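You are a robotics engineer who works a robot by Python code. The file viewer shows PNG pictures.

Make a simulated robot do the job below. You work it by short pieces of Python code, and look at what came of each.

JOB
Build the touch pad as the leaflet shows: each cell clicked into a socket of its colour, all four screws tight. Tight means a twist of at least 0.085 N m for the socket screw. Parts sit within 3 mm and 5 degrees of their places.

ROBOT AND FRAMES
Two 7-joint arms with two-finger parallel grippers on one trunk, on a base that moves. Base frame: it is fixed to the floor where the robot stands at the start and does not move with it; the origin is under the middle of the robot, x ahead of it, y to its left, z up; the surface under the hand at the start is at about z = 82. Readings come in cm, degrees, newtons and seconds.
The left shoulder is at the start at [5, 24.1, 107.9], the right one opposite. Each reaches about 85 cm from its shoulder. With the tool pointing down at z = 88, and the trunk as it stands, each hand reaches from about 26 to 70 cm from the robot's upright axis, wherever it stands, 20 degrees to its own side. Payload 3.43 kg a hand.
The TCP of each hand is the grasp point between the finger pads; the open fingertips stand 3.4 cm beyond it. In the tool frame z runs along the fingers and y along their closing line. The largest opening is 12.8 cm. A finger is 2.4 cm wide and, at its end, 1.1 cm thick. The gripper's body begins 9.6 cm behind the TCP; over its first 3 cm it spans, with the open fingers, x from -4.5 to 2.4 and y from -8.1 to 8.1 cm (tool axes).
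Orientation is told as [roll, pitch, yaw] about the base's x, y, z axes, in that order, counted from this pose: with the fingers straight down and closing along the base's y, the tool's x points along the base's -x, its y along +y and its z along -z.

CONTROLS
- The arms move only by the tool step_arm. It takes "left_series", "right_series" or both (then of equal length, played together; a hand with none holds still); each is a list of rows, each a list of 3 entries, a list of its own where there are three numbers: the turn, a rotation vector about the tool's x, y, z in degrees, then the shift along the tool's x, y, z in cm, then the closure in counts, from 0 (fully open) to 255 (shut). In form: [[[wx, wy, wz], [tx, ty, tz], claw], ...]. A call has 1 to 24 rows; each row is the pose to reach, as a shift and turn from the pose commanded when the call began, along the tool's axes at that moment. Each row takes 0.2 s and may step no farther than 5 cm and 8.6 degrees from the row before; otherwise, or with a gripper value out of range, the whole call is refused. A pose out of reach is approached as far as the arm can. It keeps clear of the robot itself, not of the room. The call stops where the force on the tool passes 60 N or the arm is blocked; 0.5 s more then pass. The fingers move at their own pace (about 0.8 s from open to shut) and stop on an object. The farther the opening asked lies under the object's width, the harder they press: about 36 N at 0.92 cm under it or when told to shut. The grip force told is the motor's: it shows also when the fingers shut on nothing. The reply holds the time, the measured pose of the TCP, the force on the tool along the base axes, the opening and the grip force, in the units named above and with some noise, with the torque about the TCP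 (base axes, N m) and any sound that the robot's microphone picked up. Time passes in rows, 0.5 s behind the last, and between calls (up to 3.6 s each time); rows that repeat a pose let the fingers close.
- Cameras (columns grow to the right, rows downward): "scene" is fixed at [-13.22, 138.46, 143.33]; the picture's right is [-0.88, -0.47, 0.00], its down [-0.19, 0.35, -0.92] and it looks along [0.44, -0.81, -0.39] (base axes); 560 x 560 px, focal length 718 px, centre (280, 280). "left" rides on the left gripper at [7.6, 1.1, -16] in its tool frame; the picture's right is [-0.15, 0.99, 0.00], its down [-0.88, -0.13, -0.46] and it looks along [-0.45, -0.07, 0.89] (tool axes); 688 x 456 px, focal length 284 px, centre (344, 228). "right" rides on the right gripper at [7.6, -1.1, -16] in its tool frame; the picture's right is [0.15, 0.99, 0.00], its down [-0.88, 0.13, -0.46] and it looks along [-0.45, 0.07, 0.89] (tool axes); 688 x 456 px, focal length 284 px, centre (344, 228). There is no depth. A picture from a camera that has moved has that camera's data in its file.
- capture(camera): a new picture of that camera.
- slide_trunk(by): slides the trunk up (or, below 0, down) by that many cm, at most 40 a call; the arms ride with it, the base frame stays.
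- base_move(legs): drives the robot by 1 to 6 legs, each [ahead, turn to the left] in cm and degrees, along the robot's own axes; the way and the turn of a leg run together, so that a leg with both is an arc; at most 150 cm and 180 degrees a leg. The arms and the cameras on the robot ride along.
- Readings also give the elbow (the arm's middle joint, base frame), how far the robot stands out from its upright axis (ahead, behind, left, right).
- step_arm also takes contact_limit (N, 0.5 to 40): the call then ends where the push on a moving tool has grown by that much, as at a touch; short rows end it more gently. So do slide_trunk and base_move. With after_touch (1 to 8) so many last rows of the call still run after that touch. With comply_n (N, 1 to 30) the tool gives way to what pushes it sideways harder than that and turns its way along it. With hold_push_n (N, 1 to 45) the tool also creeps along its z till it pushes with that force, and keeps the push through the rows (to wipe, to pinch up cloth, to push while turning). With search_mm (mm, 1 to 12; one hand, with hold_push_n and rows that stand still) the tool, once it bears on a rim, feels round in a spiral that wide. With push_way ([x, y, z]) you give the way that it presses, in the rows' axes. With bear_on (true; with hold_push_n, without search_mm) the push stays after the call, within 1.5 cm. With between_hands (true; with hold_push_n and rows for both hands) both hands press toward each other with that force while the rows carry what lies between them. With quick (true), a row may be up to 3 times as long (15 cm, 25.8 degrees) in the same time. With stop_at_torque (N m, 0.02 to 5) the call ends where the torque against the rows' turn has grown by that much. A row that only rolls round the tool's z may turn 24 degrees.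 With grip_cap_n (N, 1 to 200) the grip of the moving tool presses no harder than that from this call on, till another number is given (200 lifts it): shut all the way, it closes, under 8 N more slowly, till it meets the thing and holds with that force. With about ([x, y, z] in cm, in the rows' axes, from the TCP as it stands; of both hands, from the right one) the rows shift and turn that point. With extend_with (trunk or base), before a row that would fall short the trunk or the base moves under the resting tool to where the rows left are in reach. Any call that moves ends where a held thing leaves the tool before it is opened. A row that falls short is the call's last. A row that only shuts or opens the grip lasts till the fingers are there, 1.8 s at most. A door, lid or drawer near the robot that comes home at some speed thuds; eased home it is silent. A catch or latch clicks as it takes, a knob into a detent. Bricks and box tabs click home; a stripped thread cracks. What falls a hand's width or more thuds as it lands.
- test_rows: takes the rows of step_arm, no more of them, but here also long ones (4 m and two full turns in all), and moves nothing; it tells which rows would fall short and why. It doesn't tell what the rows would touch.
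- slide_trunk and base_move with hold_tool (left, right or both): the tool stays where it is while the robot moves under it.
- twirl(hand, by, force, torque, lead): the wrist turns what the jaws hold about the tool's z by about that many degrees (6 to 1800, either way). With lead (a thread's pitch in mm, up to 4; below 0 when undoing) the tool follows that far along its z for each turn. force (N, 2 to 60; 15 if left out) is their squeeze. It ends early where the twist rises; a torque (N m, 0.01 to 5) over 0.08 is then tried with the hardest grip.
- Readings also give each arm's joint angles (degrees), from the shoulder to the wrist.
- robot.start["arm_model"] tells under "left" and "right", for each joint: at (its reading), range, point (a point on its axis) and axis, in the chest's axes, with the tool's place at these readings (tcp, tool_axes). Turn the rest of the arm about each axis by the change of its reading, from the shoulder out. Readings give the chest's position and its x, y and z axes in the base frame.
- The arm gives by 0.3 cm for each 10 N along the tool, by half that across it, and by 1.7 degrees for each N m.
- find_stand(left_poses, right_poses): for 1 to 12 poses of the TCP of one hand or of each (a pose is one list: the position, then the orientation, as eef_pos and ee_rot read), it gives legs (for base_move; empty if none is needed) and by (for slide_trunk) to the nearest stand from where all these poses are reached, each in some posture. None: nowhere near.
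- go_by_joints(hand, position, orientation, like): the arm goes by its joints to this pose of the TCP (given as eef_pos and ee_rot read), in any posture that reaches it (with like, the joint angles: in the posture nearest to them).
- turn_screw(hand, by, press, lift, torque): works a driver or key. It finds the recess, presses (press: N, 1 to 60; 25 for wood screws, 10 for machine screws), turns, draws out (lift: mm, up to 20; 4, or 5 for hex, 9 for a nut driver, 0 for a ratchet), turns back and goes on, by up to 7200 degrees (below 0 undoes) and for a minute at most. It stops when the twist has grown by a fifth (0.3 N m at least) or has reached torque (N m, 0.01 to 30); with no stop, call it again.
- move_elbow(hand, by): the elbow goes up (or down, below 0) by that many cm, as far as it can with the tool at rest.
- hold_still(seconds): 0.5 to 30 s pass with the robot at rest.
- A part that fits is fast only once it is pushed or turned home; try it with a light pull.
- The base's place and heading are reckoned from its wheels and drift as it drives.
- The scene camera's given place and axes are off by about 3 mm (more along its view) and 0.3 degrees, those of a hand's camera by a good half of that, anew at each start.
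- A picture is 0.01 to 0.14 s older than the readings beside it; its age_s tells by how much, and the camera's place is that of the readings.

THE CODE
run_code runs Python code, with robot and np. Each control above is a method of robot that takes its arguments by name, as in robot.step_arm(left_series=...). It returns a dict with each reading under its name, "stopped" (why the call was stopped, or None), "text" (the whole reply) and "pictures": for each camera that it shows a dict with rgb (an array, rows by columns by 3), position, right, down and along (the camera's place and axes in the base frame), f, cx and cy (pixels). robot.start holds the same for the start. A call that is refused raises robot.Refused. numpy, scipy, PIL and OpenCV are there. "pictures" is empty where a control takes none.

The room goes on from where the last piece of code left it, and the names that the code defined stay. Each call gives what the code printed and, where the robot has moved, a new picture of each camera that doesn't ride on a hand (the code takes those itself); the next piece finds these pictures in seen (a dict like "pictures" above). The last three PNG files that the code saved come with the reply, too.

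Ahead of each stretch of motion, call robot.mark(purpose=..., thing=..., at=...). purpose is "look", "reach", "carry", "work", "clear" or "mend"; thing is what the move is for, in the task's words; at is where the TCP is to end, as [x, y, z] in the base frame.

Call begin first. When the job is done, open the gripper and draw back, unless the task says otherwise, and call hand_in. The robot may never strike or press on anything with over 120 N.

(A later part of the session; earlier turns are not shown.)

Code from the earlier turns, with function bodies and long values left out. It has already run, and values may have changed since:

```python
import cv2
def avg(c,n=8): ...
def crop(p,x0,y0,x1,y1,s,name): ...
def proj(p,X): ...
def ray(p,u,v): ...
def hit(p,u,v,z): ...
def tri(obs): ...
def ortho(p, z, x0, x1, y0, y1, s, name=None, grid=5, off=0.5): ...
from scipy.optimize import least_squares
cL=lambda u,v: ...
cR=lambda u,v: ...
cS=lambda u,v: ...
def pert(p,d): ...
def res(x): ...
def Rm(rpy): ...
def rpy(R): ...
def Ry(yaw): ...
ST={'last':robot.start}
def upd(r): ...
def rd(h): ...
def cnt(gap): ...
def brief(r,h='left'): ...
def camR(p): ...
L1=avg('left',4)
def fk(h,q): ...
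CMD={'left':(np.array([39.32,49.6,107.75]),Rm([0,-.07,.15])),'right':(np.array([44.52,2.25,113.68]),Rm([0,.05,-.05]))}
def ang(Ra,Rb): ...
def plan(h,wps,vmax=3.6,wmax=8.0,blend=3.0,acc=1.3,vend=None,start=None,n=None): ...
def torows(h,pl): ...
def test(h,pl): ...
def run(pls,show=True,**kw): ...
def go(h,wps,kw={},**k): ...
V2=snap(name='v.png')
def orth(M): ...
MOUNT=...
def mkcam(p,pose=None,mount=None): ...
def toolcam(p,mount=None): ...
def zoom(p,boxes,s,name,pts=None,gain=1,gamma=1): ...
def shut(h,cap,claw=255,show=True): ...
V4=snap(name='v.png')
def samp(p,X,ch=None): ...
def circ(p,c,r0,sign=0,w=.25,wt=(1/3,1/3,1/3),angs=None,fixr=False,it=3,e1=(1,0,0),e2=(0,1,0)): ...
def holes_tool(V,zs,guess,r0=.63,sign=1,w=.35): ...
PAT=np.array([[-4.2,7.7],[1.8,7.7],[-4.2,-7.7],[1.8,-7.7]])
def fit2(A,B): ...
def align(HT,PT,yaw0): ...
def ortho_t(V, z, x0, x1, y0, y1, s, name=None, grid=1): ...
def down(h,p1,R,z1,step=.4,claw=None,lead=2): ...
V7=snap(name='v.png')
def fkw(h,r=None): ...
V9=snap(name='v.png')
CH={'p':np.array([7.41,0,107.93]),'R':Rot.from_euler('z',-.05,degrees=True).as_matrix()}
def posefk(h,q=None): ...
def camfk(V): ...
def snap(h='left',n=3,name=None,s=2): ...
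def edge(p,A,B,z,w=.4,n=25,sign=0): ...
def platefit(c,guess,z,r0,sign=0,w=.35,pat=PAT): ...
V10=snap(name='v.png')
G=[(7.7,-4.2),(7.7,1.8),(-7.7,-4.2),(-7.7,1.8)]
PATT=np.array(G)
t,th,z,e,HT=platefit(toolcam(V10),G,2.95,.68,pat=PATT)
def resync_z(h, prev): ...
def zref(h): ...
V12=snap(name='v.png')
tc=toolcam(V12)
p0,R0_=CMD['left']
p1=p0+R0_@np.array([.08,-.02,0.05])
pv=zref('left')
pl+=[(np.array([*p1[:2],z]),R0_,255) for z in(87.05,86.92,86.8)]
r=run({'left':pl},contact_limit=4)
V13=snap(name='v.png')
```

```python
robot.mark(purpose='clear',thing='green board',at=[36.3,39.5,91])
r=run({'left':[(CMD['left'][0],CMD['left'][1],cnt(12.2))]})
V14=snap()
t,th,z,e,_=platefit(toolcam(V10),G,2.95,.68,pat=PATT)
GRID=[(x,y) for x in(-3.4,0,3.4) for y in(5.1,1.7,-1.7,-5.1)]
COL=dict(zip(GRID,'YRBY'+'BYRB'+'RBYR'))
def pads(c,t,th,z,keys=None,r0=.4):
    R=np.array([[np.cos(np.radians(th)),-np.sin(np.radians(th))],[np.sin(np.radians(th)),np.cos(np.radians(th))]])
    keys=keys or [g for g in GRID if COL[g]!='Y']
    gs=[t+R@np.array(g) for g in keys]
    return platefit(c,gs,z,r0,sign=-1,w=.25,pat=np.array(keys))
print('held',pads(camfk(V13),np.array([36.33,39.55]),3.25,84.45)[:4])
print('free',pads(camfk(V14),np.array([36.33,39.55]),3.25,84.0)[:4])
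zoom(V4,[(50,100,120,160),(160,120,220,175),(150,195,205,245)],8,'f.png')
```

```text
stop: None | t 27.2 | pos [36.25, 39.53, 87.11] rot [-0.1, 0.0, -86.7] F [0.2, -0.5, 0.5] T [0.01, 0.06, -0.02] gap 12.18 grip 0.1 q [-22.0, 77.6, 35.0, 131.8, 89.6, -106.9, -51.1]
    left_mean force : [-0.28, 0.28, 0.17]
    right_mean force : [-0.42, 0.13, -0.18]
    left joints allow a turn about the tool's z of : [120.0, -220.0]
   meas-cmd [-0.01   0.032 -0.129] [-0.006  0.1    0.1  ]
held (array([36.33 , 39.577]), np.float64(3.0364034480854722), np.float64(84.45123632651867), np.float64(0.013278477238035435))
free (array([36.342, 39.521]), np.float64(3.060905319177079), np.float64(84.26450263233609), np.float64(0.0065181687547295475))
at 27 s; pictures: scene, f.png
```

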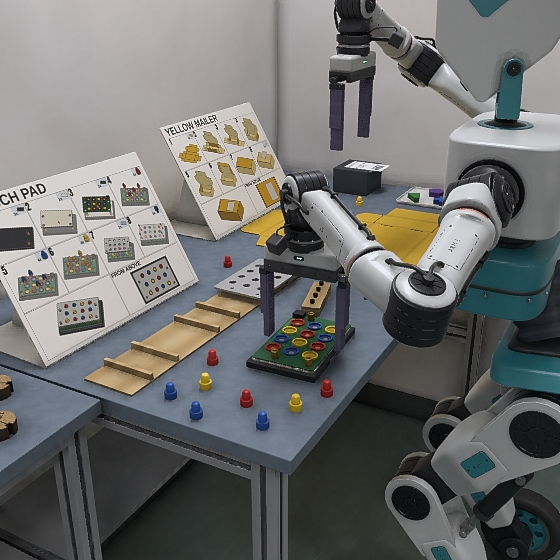

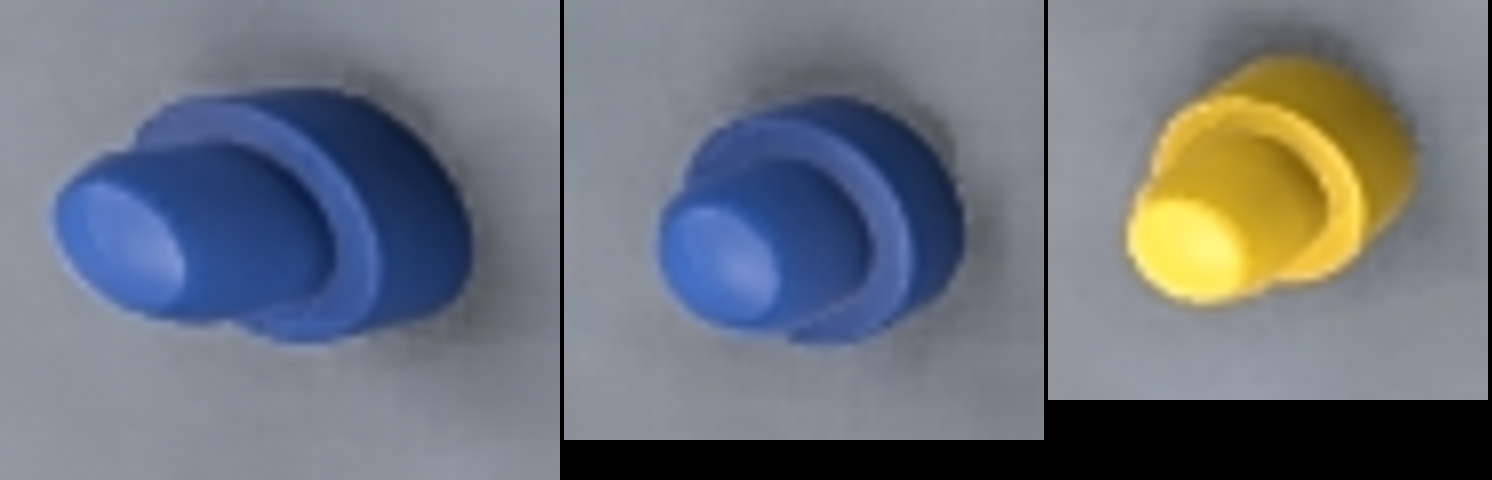

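```python
from scipy.spatial import ConvexHull
def cmask(rgb,col):
    R,G_,B=[rgb[...,k] for k in range(3)]; s=R+G_+B+12
    if col=='R': return np.clip(((R-np.maximum(G_,B))/s-.04)/.10,0,1)
    if col=='B': return np.clip(((B-R)/s-.12)/.08,0,1)
    return np.clip(((np.minimum(R,G_)-B)/s-.02)/.12,0,1)
CM=dict(rb=1.0,hb=1.2,rk=.65,hk=2.3,rt=.45,ht=3.0)
TH=np.radians(np.arange(0,360,7.5)); CS=np.stack([np.cos(TH),np.sin(TH),0*TH],1)
def cell_hulls(c,P,m=None,A=np.eye(3)):
    m=m or CM; ring=lambda r,h:P+(r*CS+[0,0,h])@A.T
    a=proj(c,np.vstack([ring(m['rb'],0),ring(m['rb'],m['hb'])])); b=proj(c,np.vstack([ring(m['rk'],m['hb']),ring(m['rk'],m['hk']),ring(m['rt'],m['ht']),ring(.05,m['ht']+.08)]))
    return ConvexHull(a).equations,ConvexHull(b).equations
def sdist(hl,uv): return np.minimum(*[(uv@E[:,:2].T+E[:,2]).max(1) for E in hl])
def outline(c,P,col,A=np.eye(3),margin=5):
    uv=proj(c,P+A@[0,0,1.4]); rad=int(c['f']*2.6/np.linalg.norm(P-c['position'])*1.5)+4
    x0,y0=int(uv[0])-rad,int(uv[1])-rad; x0=max(x0,0);y0=max(y0,0)
    sub=c['rgb'][y0:int(uv[1])+rad,x0:int(uv[0])+rad]
    if sub.size==0: return np.zeros((0,2))
    big=cv2.resize(sub.astype(np.float32),None,fx=4,fy=4,interpolation=cv2.INTER_LINEAR)
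    M=(cmask(big,col)>.5).astype(np.uint8)
    cs,_=cv2.findContours(M,cv2.RETR_EXTERNAL,cv2.CHAIN_APPROX_NONE)
    if not cs: return np.zeros((0,2))
    ctr=((uv-[x0,y0])*4).tolist()
    k=max(cs,key=lambda k:cv2.pointPolygonTest(k,ctr,True)); pts=(k[::3,0,:]+.5)/4+[x0,y0]
    ok=(pts[:,0]>1.5)&(pts[:,0]<c['rgb'].shape[1]-1.5)&(pts[:,1]>1.5)
    return pts[ok]
def cellfit(c,P,col,free=(0,1),A=np.eye(3),B=np.eye(3)):
    P=np.array(P,float); pts=outline(c,P,col,A)
    Bm=B[:,list(free)]
    s=least_squares(lambda x:sdist(cell_hulls(c,P+Bm@x,A=A),pts),np.zeros(len(free)),loss='cauchy',f_scale=.5,diff_step=None,x_scale=.1)
    return P+Bm@s.x,np.median(np.abs(s.fun)),len(pts)
CELLS={'R1':[26.3,50.3],'Y1':[29,57.6],'B1':[31.2,64],'R2':[36,59.6],'B2':[41,65.2],'Y2':[44.5,58.4],'B3':[48.2,63.2],'R3':[47.8,51.6]}
L1['q']=robot.start['left_joint angles']; L1['fk']=posefk('left',L1['q'])
obs=[]
for n,g in CELLS.items():
    P=cellfit(camfk(L1),[*g,82],n[0])[0] if n!='B3' else np.array([*g,82.])
    CELLS[n]=P[:2]
    for nm,V in(('L1',L1),('V2',V2),('V4',V4),('V7',V7),('V9',V9),('V14',V14)):
        c=camfk(V); uv=proj(c,P+[0,0,1.4])
        if not(25<uv[0]<660 and 20<uv[1]<290): continue
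        try: o=cellfit(c,P,n[0])
        except Exception as e: continue
        print(n,nm,o)
        if o[1]<.8 and np.linalg.norm(o[0]-P)<.8: obs.append((n,c,outline(c,o[0],n[0])))
```

```text
R1 L1 (array([26.739, 50.688, 82.   ]), np.float64(0.10901796447754464), 72)
R1 V2 (array([26.514, 50.601, 82.   ]), np.float64(0.2339117186901376), 102)
R1 V7 (array([26.675, 50.696, 82.   ]), np.float64(0.2971433935820045), 167)
R1 V14 (array([26.593, 50.684, 82.   ]), np.float64(0.3125759162105055), 170)
Y1 L1 (array([29.177, 56.593, 82.   ]), np.float64(0.14752922297157056), 71)
Y1 V2 (array([28.977, 56.514, 82.   ]), np.float64(0.28490330899767), 114)
B1 L1 (array([31.354, 62.909, 82.   ]), np.float64(0.630694291081312), 68)
B1 V2 (array([31.068, 62.914, 82.   ]), np.float64(0.46788497908063675), 128)
R2 L1 (array([36.43 , 59.055, 82.   ]), np.float64(0.11278508861323644), 65)
R2 V2 (array([36.223, 58.982, 82.   ]), np.float64(0.2500908439622265), 110)
R2 V4 (array([36.182, 59.003, 82.   ]), np.float64(0.23575108498351938), 145)
B2 L1 (array([41.224, 65.257, 82.   ]), np.float64(0.5940612653443722), 60)
B2 V2 (array([41.096, 65.336, 82.   ]), np.float64(0.4506075175121893), 118)
B2 V4 (array([41.072, 65.354, 82.   ]), np.float64(0.5237029872991386), 164)
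Y2 L1 (array([44.659, 57.902, 82.   ]), np.float64(0.2344097750449805), 58)
Y2 V2 (array([44.492, 57.829, 82.   ]), np.float64(0.2613726687119424), 99)
Y2 V4 (array([44.451, 57.844, 82.   ]), np.float64(0.2584746033584686), 124)
B3 L1 (array([47.971, 62.935, 82.   ]), np.float64(0.3636665832785866), 24)
B3 V2 (array([47.678, 62.71 , 82.   ]), np.float64(0.6456964491983115), 100)
B3 V4 (array([47.659, 62.742, 82.   ]), np.float64(0.45460459182859836), 131)
R3 L1 (array([47.952, 50.877, 82.   ]), np.float64(0.16628390699729323), 55)
R3 V2 (array([47.735, 50.827, 82.   ]), np.float64(0.28500258413315294), 88)
R3 V4 (array([47.682, 50.792, 82.   ]), np.float64(0.9616229558298528), 87)
R3 V9 (array([47.83 , 50.911, 82.   ]), np.float64(0.2907120138214623), 139)
at 27 s; pictures: none, as the robot has not moved
```

```python
ob=[o for o in obs if len(o[2])>50]
P0=np.array([cellfit(c,[*CELLS[n],82],n[0])[0][:2] for n,c,_ in ob])
keys=['rb','hb','rk','hk','rt','ht']
def resm(x):
    m=dict(zip(keys,x[:6])); out=[]
    for i,(n,c,pts) in enumerate(ob):
        out.append(sdist(cell_hulls(c,np.array([*x[10+2*i:12+2*i],x[6]]),m),pts)-x[7+'RBY'.index(n[0])])
    for n in CELLS:
        ii=[i for i,o in enumerate(ob) if o[0]==n]; Q=x[10:].reshape(-1,2)[ii]; out.append(((Q-Q.mean(0))/.06).ravel())
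    out.append(x[7:10]/.1)
    return np.concatenate(out)
s=least_squares(resm,np.r_[[CM[k] for k in keys],82,0,0,0,P0.ravel()],loss='cauchy',f_scale=.5,x_scale=.1,max_nfev=30)
print(s.x[:10],np.median(np.abs(s.fun)))
for i,(n,c,_) in enumerate(ob): print(n,s.x[10+2*i:12+2*i])
S=avg('scene',6); crop(S,240,305,365,390,10,'s.png')
```

```text
[ 0.989  1.022  0.669  1.956 -0.527  2.31  82.234  0.164 -0.407  0.294] 0.1029037093226502
R1 [26.753 50.688]
R1 [26.74  50.693]
R1 [26.781 50.665]
R1 [26.68 50.66]
Y1 [29.187 56.575]
Y1 [29.187 56.568]
B1 [31.331 62.936]
B1 [31.349 62.938]
R2 [36.414 59.029]
R2 [36.393 59.025]
R2 [36.397 59.057]
B2 [41.29  65.336]
B2 [41.289 65.332]
B2 [41.303 65.354]
Y2 [44.61  57.879]
Y2 [44.577 57.869]
Y2 [44.571 57.897]
B3 [47.805 62.753]
B3 [47.81  62.777]
R3 [47.9   50.877]
R3 [47.815 50.906]
R3 [47.914 50.872]
at 27 s; pictures: s.png
```

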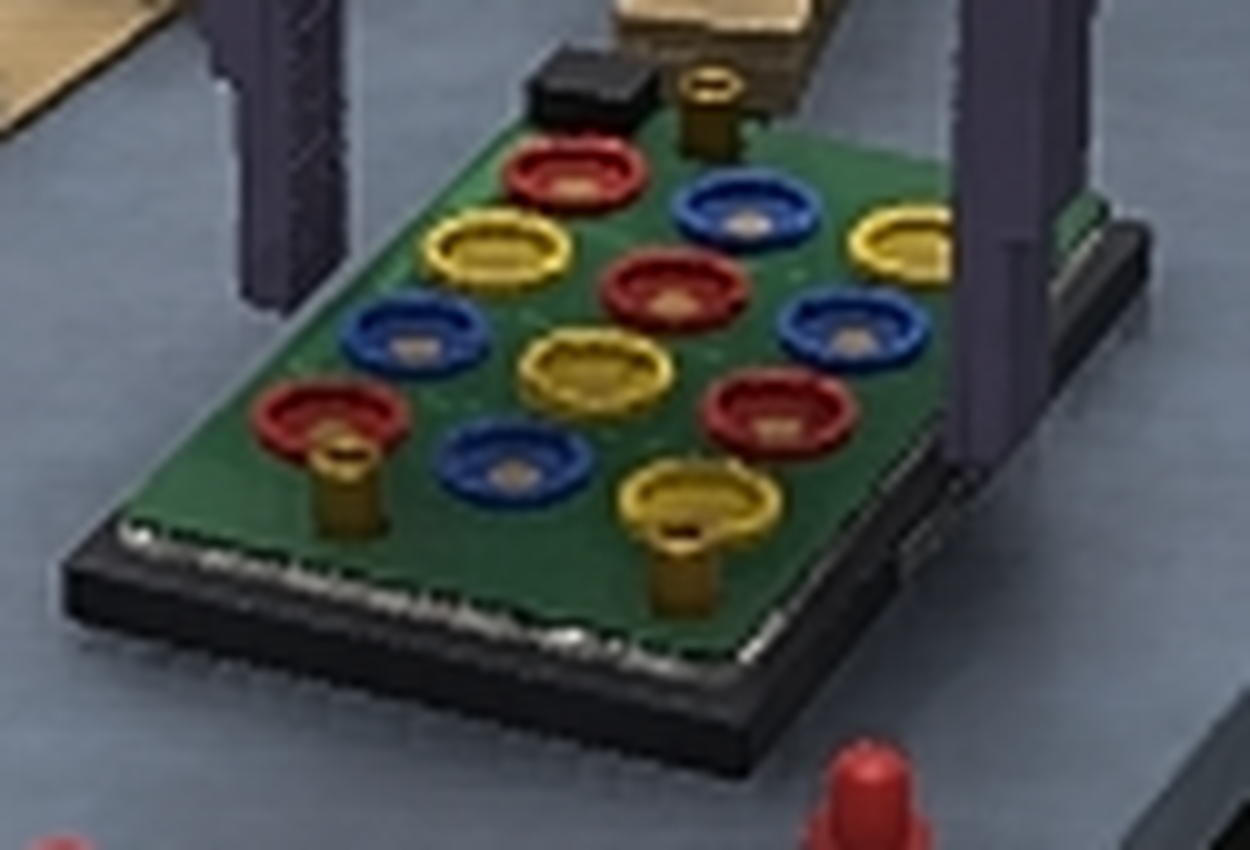

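```python
CM=dict(rb=1.0,hb=1.25,rk=.67,hk=2.19,rt=.53,ht=2.54); ZB=.23
def cell_hulls(c,P,m=None,A=np.eye(3)):
    m=m or CM; ring=lambda r,h:P+(r*CS+[0,0,h])@A.T
    a=proj(c,np.vstack([ring(m['rb'],ZB),ring(m['rb'],m['hb'])])); b=proj(c,np.vstack([ring(m['rk'],m['hb']),ring(m['rk'],m['hk']),ring(m['rt'],m['ht']),ring(.05,m['ht']+.08)]))
    return ConvexHull(a).equations,ConvexHull(b).equations
for n in CELLS: CELLS[n]=np.mean([s.x[10+2*i:12+2*i] for i,o in enumerate(ob) if o[0]==n],0)
BRD=dict(t=np.array([36.342,39.521]),th=3.06,z=84.26)
def rot2(a): a=np.radians(a); return np.array([[np.cos(a),-np.sin(a)],[np.sin(a),np.cos(a)]])
def sock(g): return BRD['t']+rot2(BRD['th'])@np.array(g)
OFF=np.array([.09,0,.04]); YW=-86.9; ZG=86.75; ZT=92.0
def pick(n,yaw=YW,gap=3.0,h='left',via=None):
    P=np.array([*CELLS[n],ZG])-OFF; p0=CMD[h][0]
    robot.mark(purpose='reach',thing={'R':'red','B':'blue','Y':'yellow'}[n[0]]+' cell',at=[round(float(v),1) for v in P])
    pl=plan(h,[([*p0[:2],ZT],),([*P[:2],ZT-.5],Ry(yaw),cnt(gap)),(P,)],blend=2.2,vend=.7)
    t=test(h,pl)
    if 'every row' not in t: print(t); return
    run({h:pl}); V=snap(h); return V
V15=pick('R1'); crop(V15,0,0,688,456,2,'v.png')
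print(cellfit(toolcam(V15),[0,0,4.75],'R',A=np.diag([1.,1,-1])))
```

```text
stop: None | t 30.0 | pos [26.63, 50.8, 86.63] rot [-0.2, 0.0, -86.9] F [0.1, 0.0, 0.1] T [0.01, 0.02, 0.0] gap 7.75 grip 0.0 q [-61.6, 55.6, 80.1, 128.0, 85.8, -110.7, -82.8]
    left joints allow a turn about the tool's z of : [90.0, -250.0]
   meas-cmd [-0.018  0.124 -0.08 ] [-0.011  0.2    0.   ]
(array([-0.052, -0.137,  4.75 ]), np.float64(0.22419289447270785), 111)
at 31 s; pictures: scene, v.png
```

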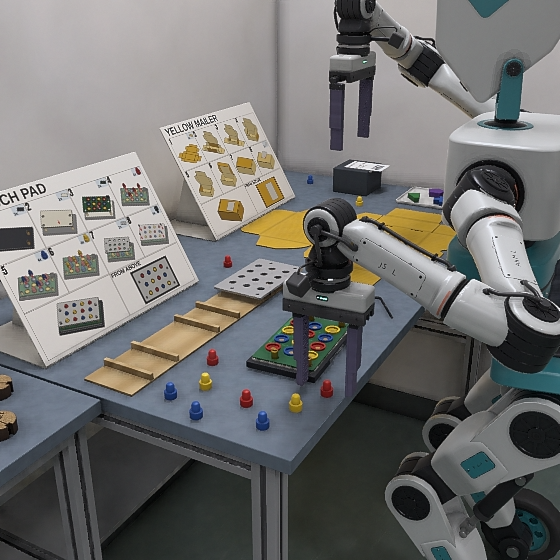

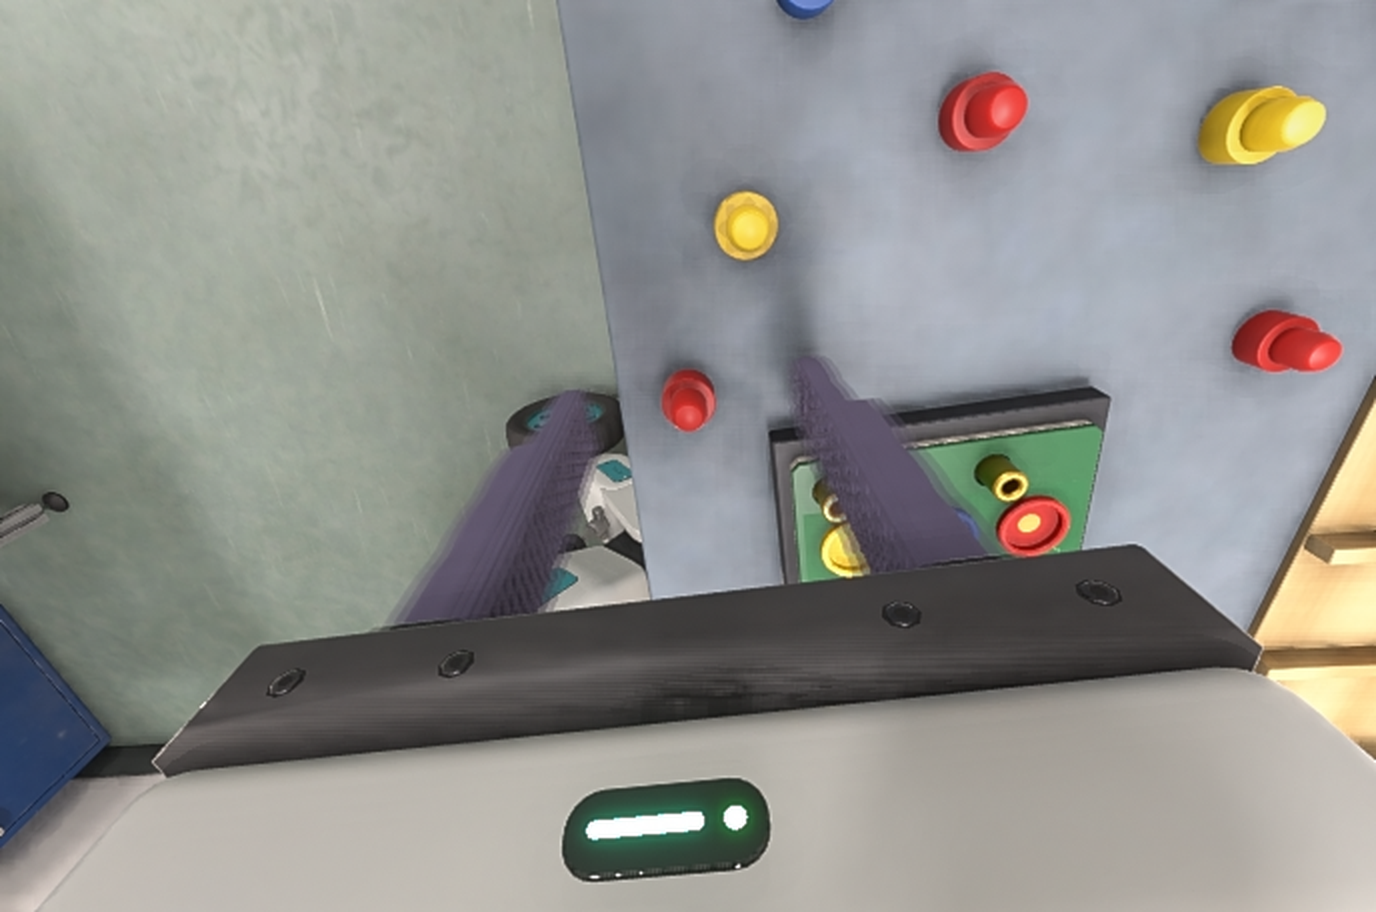

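```python
r=shut('left',22)
V16=snap(name='v.png')
zoom(V16,[(310,165,380,235)],12,'f.png',proj(toolcam(V16),np.vstack([CS[::2]*1.0+[0,0,3.5],CS[::2]*1.0+[0,0,4.52]])))
```

```text
stop: None | t 33.4 | pos [26.65, 50.78, 86.62] rot [-0.2, 0.0, -86.9] F [-0.4, 1.0, -1.0] T [0.02, 0.0, 0.04] gap 1.26 grip 20.2 q [-61.6, 55.7, 80.0, 128.0, 85.8, -110.7, -82.7]
    left_mean force : [-0.05, -0.01, 0.16]
    right_mean force : [0.04, 0.08, 0.24]
    left joints allow a turn about the tool's z of : [90.0, -250.0]
   meas-cmd [ 0.002  0.104 -0.09 ] [-0.011  0.2    0.   ]
at 33 s; pictures: scene, v.png, f.png
```

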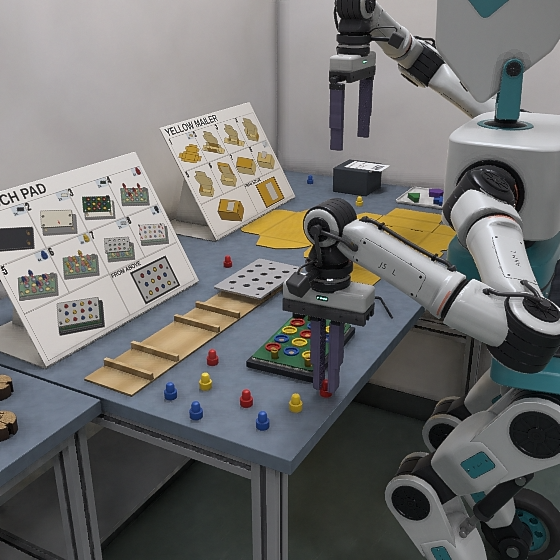

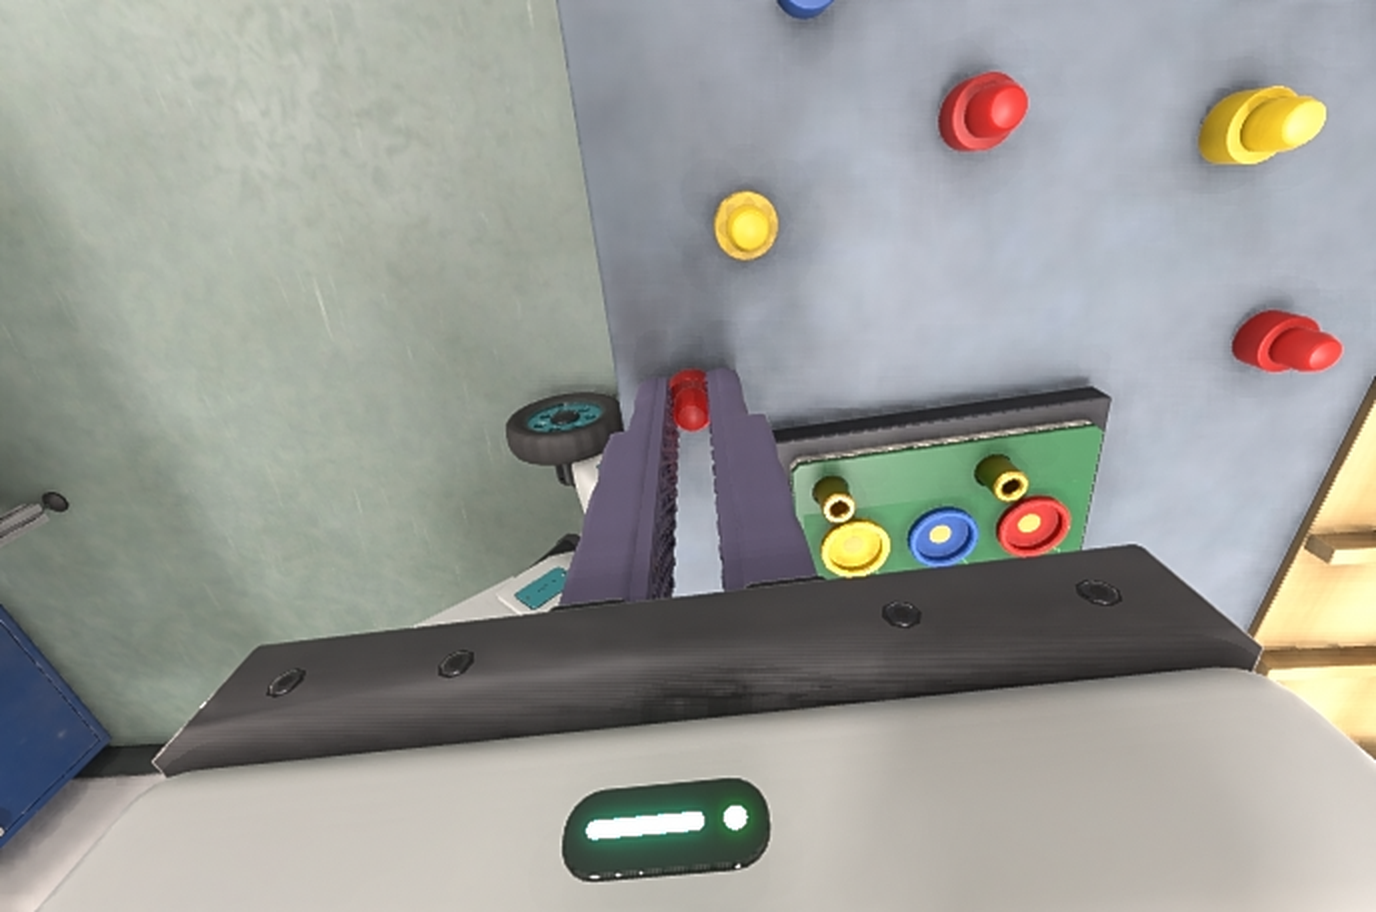

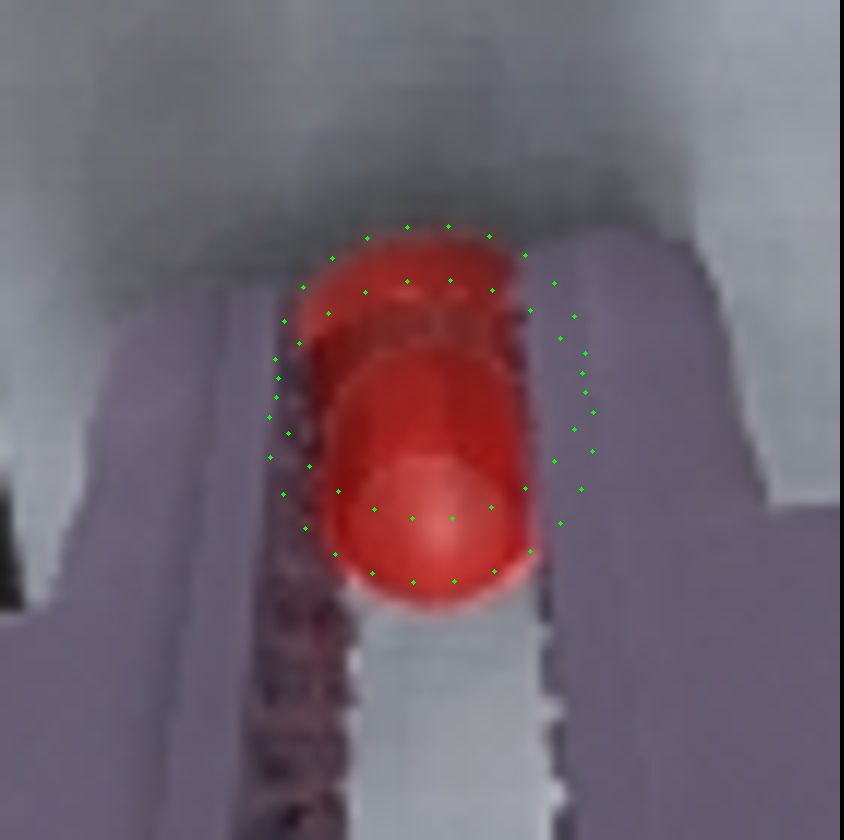

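```python
c=camfk(V14)
rs=[circ(c,[*sock(g),84.6],1.31,0,.15) for g in GRID]
t,th,s_,e=fit2(np.array(GRID),np.array([o[0][:2] for o in rs])); C=c['position']; print('rim',t,th,s_,e,C[2]+(84.6-C[2])/s_,[round(o[1],2) for o in rs])
def occl(V,X):
    """is the world point X hidden by fingers/body?"""
    t,R=V['fk']; x=R.T@(np.array(X)-t); tm=MOUNT[V['h']][0]; g=V['gap']/2
    for z in np.arange(3.4,-9.6,-.5):
        if z>x[2]: continue
        q=tm+(x-tm)*(z-tm[2])/(x[2]-tm[2]); th_=1.1 if z>-.5 else 1.9
        if abs(q[0])<1.35 and abs(q[1])<g+th_+.1: return True
    q=tm+(x-tm)*(-9.6-tm[2])/(x[2]-tm[2])
    uv=proj(camfk(V),X)
    return q[0]<2.5 or not(3<uv[0]<685 and 3<uv[1]<450)
FILLED={}
def boardfit(V,show=True):
    c=camfk(V); A=[];B=[];C=c['position']
    fs=[(g,BRD['z'],.4,-1,(1/3,1/3,1/3),.25) for g in GRID if g not in FILLED and COL[g]!='Y']
    fs+=[(g,BRD['z']+.38,1.31,0,None,.2) for g in GRID if g not in FILLED and COL[g]=='Y']
    fs+=[(tuple(g),BRD['z']+1.17,.37,1,(.5,.5,0),.22) for g in PAT]
    zs=[]
    for g,z,r0,sg,wt,w in fs:
        X=np.array([*sock(g),z])
        if any(occl(V,X+d*(r0+.1)) for d in CS[::6]): continue
        hid=False
        for f in FILLED:
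            hl=cell_hulls(c,np.array([*sock(f),BRD['z']]))
            if (sdist(hl,proj(c,X+CS[::6]*r0))<1).sum()>1: hid=True
        if hid: continue
        o=circ(c,X,r0,sg,w,wt=wt)
        if abs(o[1]-r0)<.06 and o[2]<.03: A.append(g);B.append(o[0])
    A=np.array(A);B=np.array(B)
    if len(A)==0: print('no features'); return None
    def f(x):
        Bz=C+(B-C)*((C[2]-B[:,2]-x[3])/(C[2]-B[:,2]))[:,None]
        return np.r_[((x[:2]+A@rot2(x[2]).T)-Bz[:,:2]).ravel()/.02,(x[2]-BRD['th'])/.2,x[3]/.08]
    s=least_squares(f,[*BRD['t'],BRD['th'],0],loss='soft_l1')
    if show: print('board',len(A),s.x,'res',np.abs(s.fun[:-2]).max()*.02)
    return s.x
boardfit(V14);boardfit(V16)
ZH=89.9
def carry(n,g,inh,yaw=YW,h='left'):
    p0=CMD[h][0]; R=Ry(yaw); T=np.array([*sock(g),ZH])-R@np.array([inh[0],inh[1],0])-OFF
    robot.mark(purpose='carry',thing={'R':'red','B':'blue','Y':'yellow'}[n[0]]+' cell',at=[round(float(v),1) for v in (*T[:2],89)])
    pl=plan(h,[([*p0[:2],93],),([*T[:2],93],R),(T,)],blend=1.8,vend=.8)
    t=test(h,pl)
    if 'every row' not in t: print(t); return
    run({h:pl}); V=snap(h); x=boardfit(V)
    if x is None: return V,None
    t,Rf=V['fk']; cell=t+Rf@np.array([inh[0],inh[1],4.7]); d=x[:2]+rot2(x[2])@np.array(g)-cell[:2]
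    print('to go',d); return V,d
V17,d=carry('R1',(-3.4,1.7),(-.05,0)); crop(V17,200,60,500,300,4,'v.png')
```

```text
rim [36.346 39.505] 3.0267599680912958 1.003248694318008 0.025492298495953802 84.66066055350488 [np.float64(1.32), np.float64(1.31), np.float64(1.26), np.float64(1.32), np.float64(1.25), np.float64(1.32), np.float64(1.26), np.float64(1.26), np.float64(1.25), np.float64(1.25), np.float64(1.31), np.float64(1.28)]
board 5 [36.343 39.542  2.985  0.061] res 0.03010392689897401
board 3 [36.429 39.406  3.247 -0.109] res 0.037232802142860066
left hand would fall short: row 3 (row 3: joint 1, 6 at its end (1 is at the shoulder); short by 0.6 cm and 0.0 degrees; another posture of the arm reaches the last pose; with extend_with the robot looks for a place from which the rows are in reach)
Traceback (most recent call last):
  File "code33", line 52, in <module>
    V17,d=carry('R1',(-3.4,1.7),(-.05,0)); crop(V17,200,60,500,300,4,'v.png')
    ^^^^^
TypeError: cannot unpack non-iterable NoneType object
at 33 s; pictures: scene
```

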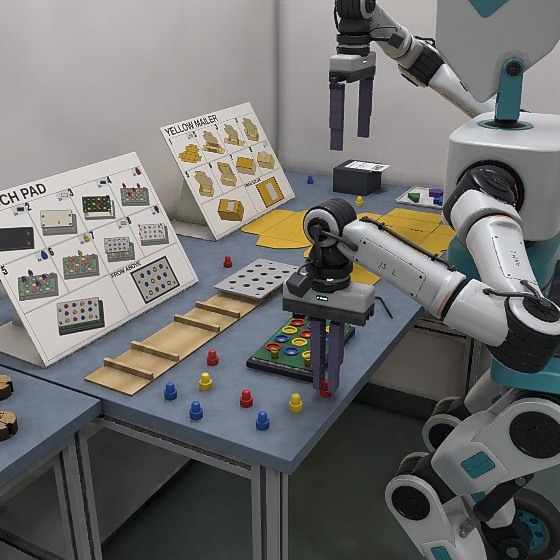

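```python
robot.mark(purpose='carry',thing='red cell',at=[32.8,41.0,89])
tl0=ST['last']['trunk travel left (down, up)']; c0=ST['last']['chest position']
r=upd(robot.slide_trunk(by=7)); brief(r); print(c0,r['chest position'],r['chest axes'],tl0,r['trunk travel left (down, up)'])
dz=r['trunk travel left (down, up)'][0]-tl0[0]
CH['p']=CH['p']+[0,0,-dz]
for h in CMD: CMD[h]=(CMD[h][0]+[0,0,-dz],CMD[h][1])
V=snap(name='v.png'); print(V['fk'][0],CMD['left'][0]); boardfit(V)
for n in('Y1','R2','Y2','R3','B1'): print(n,cellfit(camfk(V),[*CELLS[n],82],n[0]),CELLS[n])
```

```text
stop: None | t 34.9 | pos [26.65, 50.83, 93.67] rot [-0.2, 0.0, -86.9] F [0.6, 0.8, -0.3] T [0.01, -0.01, -0.04] gap 1.26 grip 20.2 q [-60.6, 55.5, 79.3, 128.0, 85.4, -111.1, -82.8]
[7.35, -0.06, 107.64] [7.33, -0.01, 114.89] [[1.0, 0.0017, -0.0002], [-0.0017, 1.0, -0.0001], [0.0002, 0.0001, 1.0]] [-24.9, 15.2] [-31.9, 8.2]
[26.821 50.711 93.742] [26.648 50.676 93.71 ]
board 6 [36.377 39.438  3.048 -0.078] res 0.06973896797383361
Y1 (array([29.109, 56.508, 82.   ]), np.float64(0.3406726337096657), 96) [29.187 56.572]
R2 (array([36.343, 58.957, 82.   ]), np.float64(0.1358988651919617), 110) [36.402 59.037]
Y2 (array([44.558, 57.796, 82.   ]), np.float64(0.17416630410912148), 128) [44.586 57.881]
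R3 (array([47.838, 50.784, 82.   ]), np.float64(0.11231315394349828), 115) [47.876 50.885]
B1 (array([31.251, 62.933, 82.   ]), np.float64(0.5120006470942258), 87) [31.34  62.937]
at 35 s; pictures: scene, v.png
```

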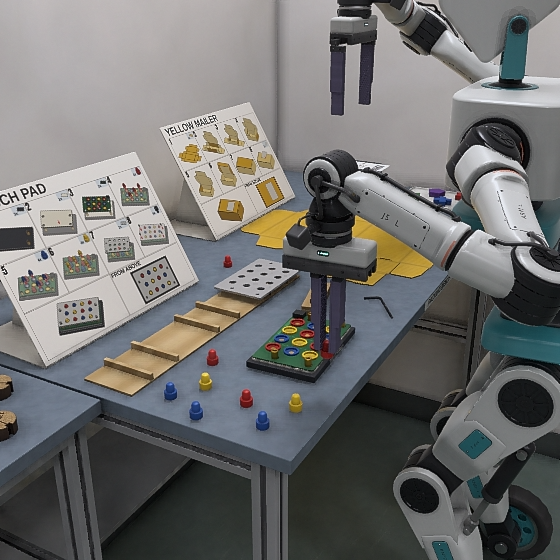

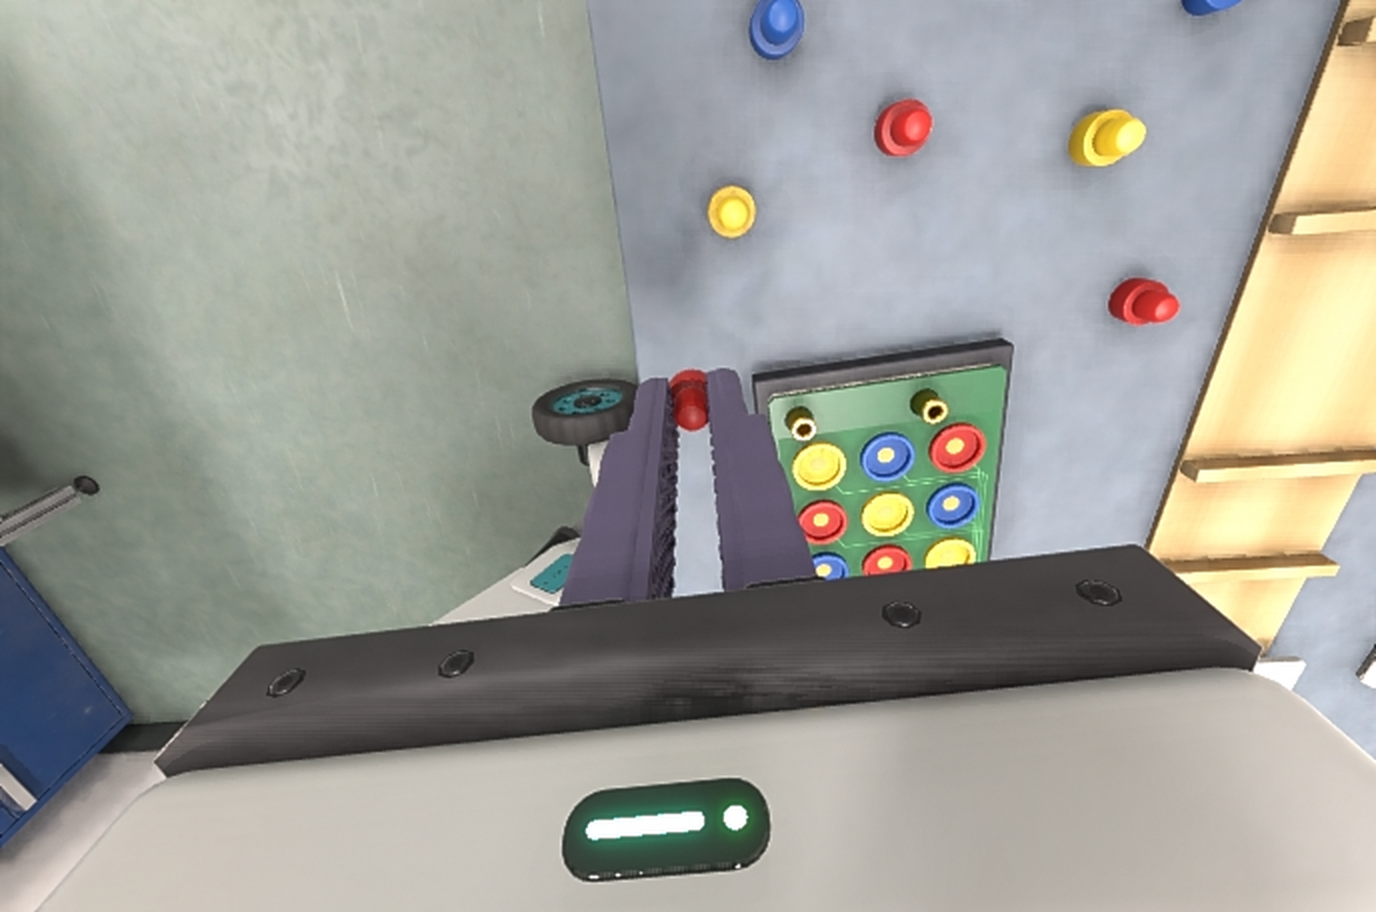

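```python
def carry(n,g,inh,yaw=YW,h='left',zt=93):
    p0=CMD[h][0]; R=Ry(yaw); T=np.array([*sock(g),ZH])-R@np.array([inh[0],inh[1],0])-OFF
    robot.mark(purpose='carry',thing={'R':'red','B':'blue','Y':'yellow'}[n[0]]+' cell',at=[round(float(v),1) for v in (*T[:2],89)])
    pl=plan(h,([([*p0[:2],zt],)] if p0[2]<zt-.5 else [])+[([*T[:2],zt],R),(T,)],blend=1.8,vend=.8)
    t=test(h,pl)
    if 'every row' not in t: print(t); return
    r=run({h:pl}); print(r['chest position'],r['trunk travel left (down, up)']); V=snap(h); x=boardfit(V)
    if x is None: return V,None
    t,Rf=V['fk']; cell=t+Rf@np.array([inh[0],inh[1],4.7]); d=x[:2]+rot2(x[2])@np.array(g)-cell[:2]
    print('to go',d); return V,d
V17,d=carry('R1',(-3.4,1.7),(-.05,0)); crop(V17,200,60,500,300,4,'v.png')
```

```text
stop: None | t 36.7 | pos [32.81, 41.15, 89.98] rot [-0.2, 0.0, -86.9] F [0.0, 0.6, 0.7] T [0.01, 0.0, -0.02] gap 1.26 grip 20.1 q [-52.2, 70.6, 55.6, 135.6, 83.0, -99.8, -57.7]
    left joints allow a turn about the tool's z of : [110.0, -230.0]
   meas-cmd [0.047 0.063 0.12 ] [-0.011  0.2    0.   ]
[7.32, 0.17, 115.09] [-31.9, 8.2]
board 8 [36.357 39.558  3.046 -0.099] res 0.030165590623347782
to go [-0.076 -0.044]
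at 37 s; pictures: scene, v.png
```

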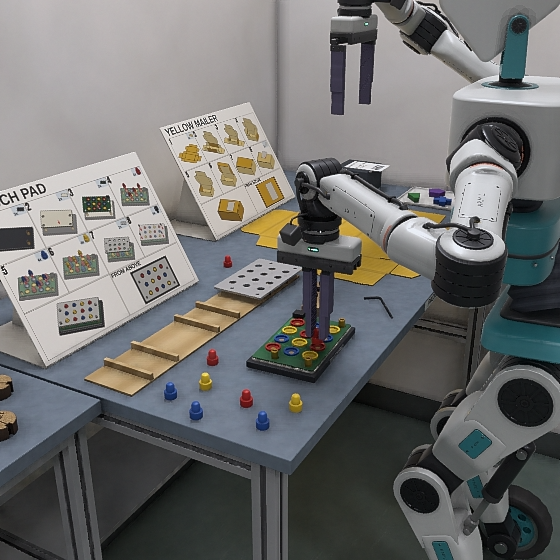

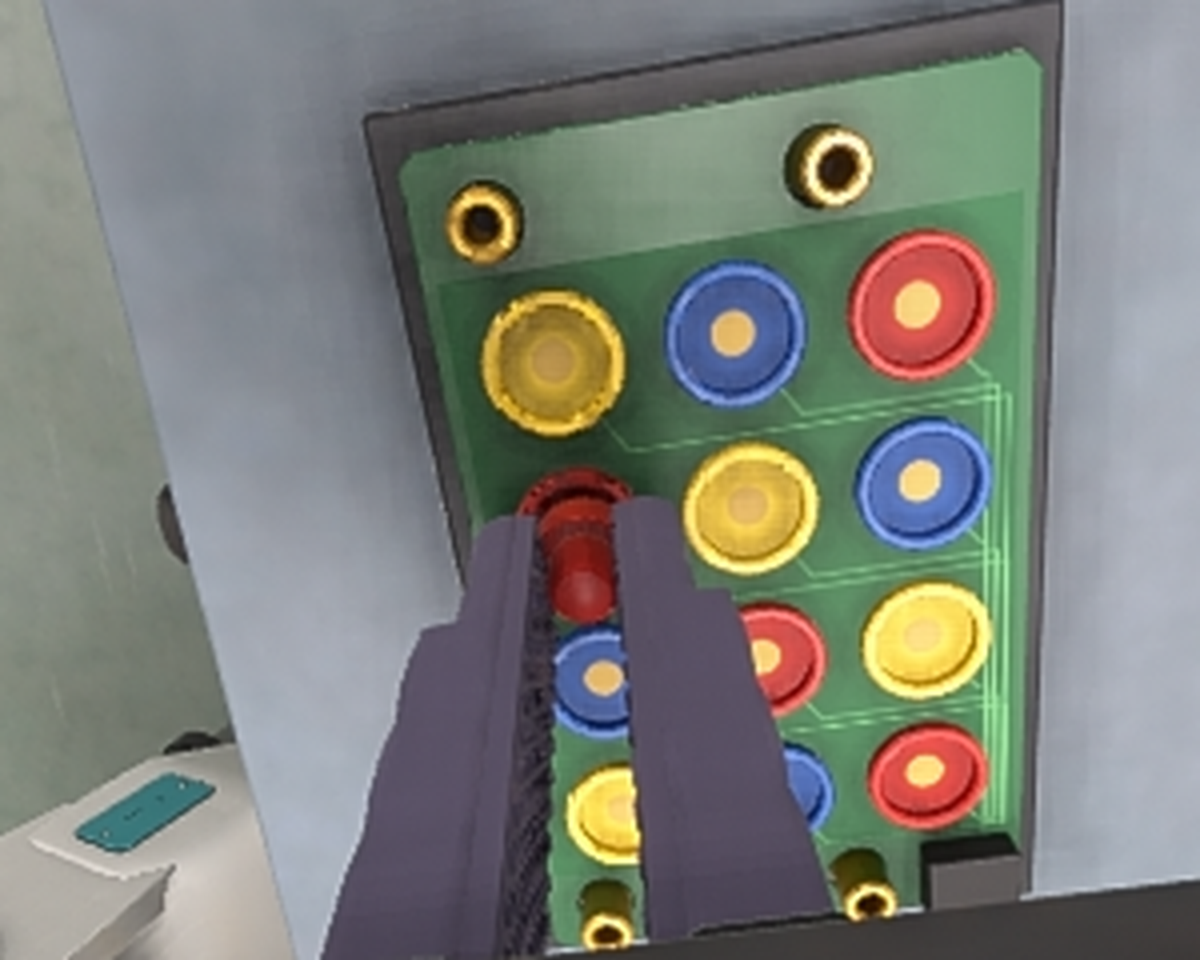

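```python
robot.mark(purpose='work',thing='red cell',at=[32.8,41.0,88.9])
p0,R0_=CMD['left']; p1=p0+[d[0],d[1],-.15]; pv=zref('left')
r=run({'left':down('left',p1,R0_,88.3,lead=1,step=.2)},contact_limit=16)
print(r['text'])
if r['stopped']: resync_z('left',pv)
print(CMD['left'][0],posefk('left')[0])
V18=snap(); crop(V18,200,60,500,300,4,'v.png'); boardfit(V18)
```

```text
stop: None | t 38.7 | pos [32.6, 41.06, 88.81] rot [0.1, 0.2, -86.9] F [-0.1, 1.6, 11.3] T [0.02, 0.0, 0.0] gap 1.26 grip 19.9 q [-53.0, 70.0, 53.7, 135.9, 80.8, -97.9, -57.9]
    left joints allow a turn about the tool's z of : [110.0, -230.0]
    heard : snap
   meas-cmd [-0.087  0.017  0.51 ] [ 0.205 -0.089 -0.   ]
clock: 38.7
left_eef_pos: [32.6, 41.06, 88.81]
left_ee_rot: [0.1, 0.2, -86.9]
left_force: [-0.1, 1.6, 11.3]
left_ft_torque: [0.02, 0.0, 0.0]
left_finger_gap: 1.26
left_grip_force: 19.9
left_joint angles: [-53.0, 70.0, 53.7, 135.9, 80.8, -97.9, -57.9]
left_elbow: [5.76, 53.85, 108.66]
right_eef_pos: [44.57, 2.23, 120.68]
right_ee_rot: [0.0, 0.1, 0.0]
right_force: [-0.4, 0.3, 0.4]
right_ft_torque: [-0.03, 0.0, -0.02]
right_finger_gap: 12.78
right_grip_force: 0.1
right_joint angles: [119.3, 3.4, -71.3, 74.9, 115.6, -115.1, 82.2]
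right_elbow: [39.11, -23.97, 130.87]
left joints allow a turn about the tool's z of: [110.0, -230.0]
trunk travel left (down, up): [-31.9, 8.2]
robot x, y, heading: [7.56, -0.2, -0.1]
stands out: [41.6, 28.0, 60.5, 30.7]
chest position: [7.26, -0.02, 114.96]
chest axes: [[1.0, 0.0018, 0.0004], [-0.0018, 1.0, 0.0006], [-0.0004, -0.0006, 1.0]]
heard: snap
[32.687 41.043 88.3  ] [32.85  41.072 88.683]
board 8 [36.316 39.541  2.866 -0.154] res 0.06793649750772346
at 39 s; pictures: scene, v.png
```

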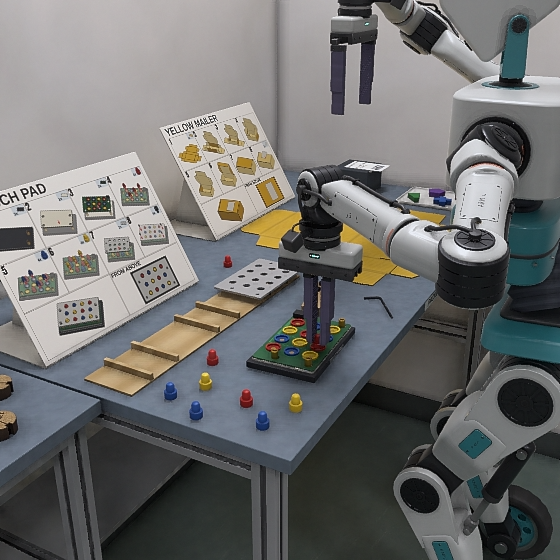

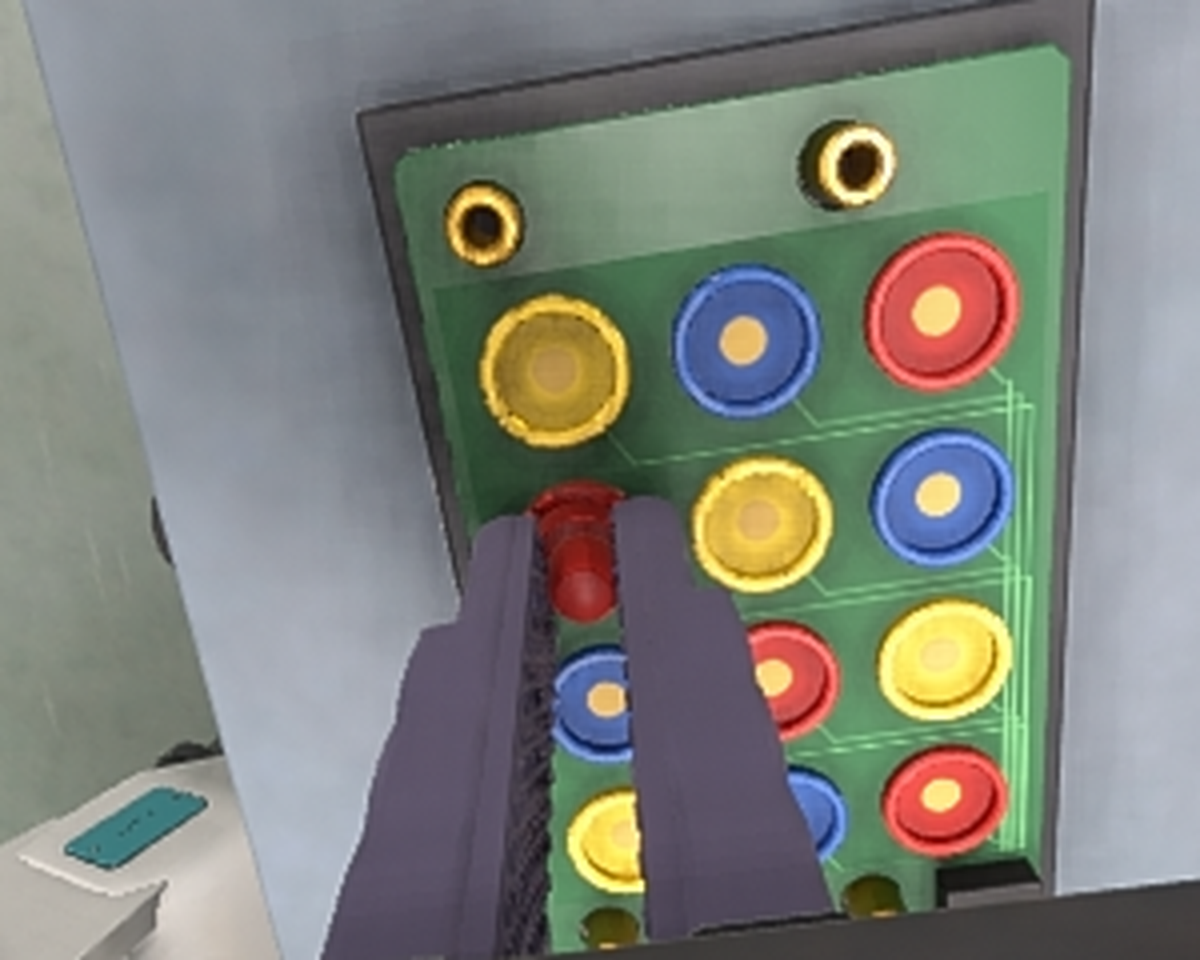

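```python
p0,R0_=CMD['left']; pv=zref('left')
r=run({'left':[(np.array([*p0[:2],z]),R0_,255) for z in(88.6,88.8,88.92,88.92,88.92)]})
V19=snap(); print(V19['fk'][0]); boardfit(V19)
a=V18['rgb'][60:300,200:500];b=V19['rgb'][60:300,200:500]
for V in(V18,V19):
    tc=toolcam(V)
    print([circ(tc,[x,y,4.45],.4,-1,.25)[0][:2] for x,y in[(3.4,3.4),(3.4,6.8),(0,6.8),(-6.8,6.8)]],circ(tc,[0,0,4.05],1.3,0,.15,angs=np.arange(-25,26,2),fixr=True)[0], circ(tc,[3.4,0,4.05],1.3,0,.15)[:2])
crop(V19,200,60,500,300,4,'v.png')
```

```text
stop: None | t 39.8 | pos [32.75, 41.2, 88.76] rot [-0.2, 0.0, -86.9] F [0.8, -0.6, -1.7] T [-0.03, 0.02, 0.0] gap 1.26 grip 20.3 q [-52.8, 69.9, 53.9, 135.7, 81.2, -98.3, -58.1]
    left_mean force : [1.21, -0.07, -1.38]
    right_mean force : [-0.1, -0.05, 0.02]
    left joints allow a turn about the tool's z of : [110.0, -230.0]
   meas-cmd [ 0.063  0.157 -0.16 ] [-0.011  0.2    0.   ]
[32.797 41.139 88.802]
board 8 [36.268 39.557  3.025 -0.131] res 0.08683663161063038
[array([3.394, 3.349]), array([3.392, 6.721]), array([0.024, 6.734]), array([-6.748,  6.762])] [0.145 0.019 4.05 ] (array([ 3.411, -0.004,  4.05 ]), np.float64(1.2997527992885518))
[array([3.392, 3.35 ]), array([3.391, 6.722]), array([0.025, 6.733]), array([-6.737,  6.755])] [ 0.027 -0.025  4.05 ] (array([ 3.41 , -0.006,  4.05 ]), np.float64(1.302246603666571))
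at 40 s; pictures: scene, v.png
```

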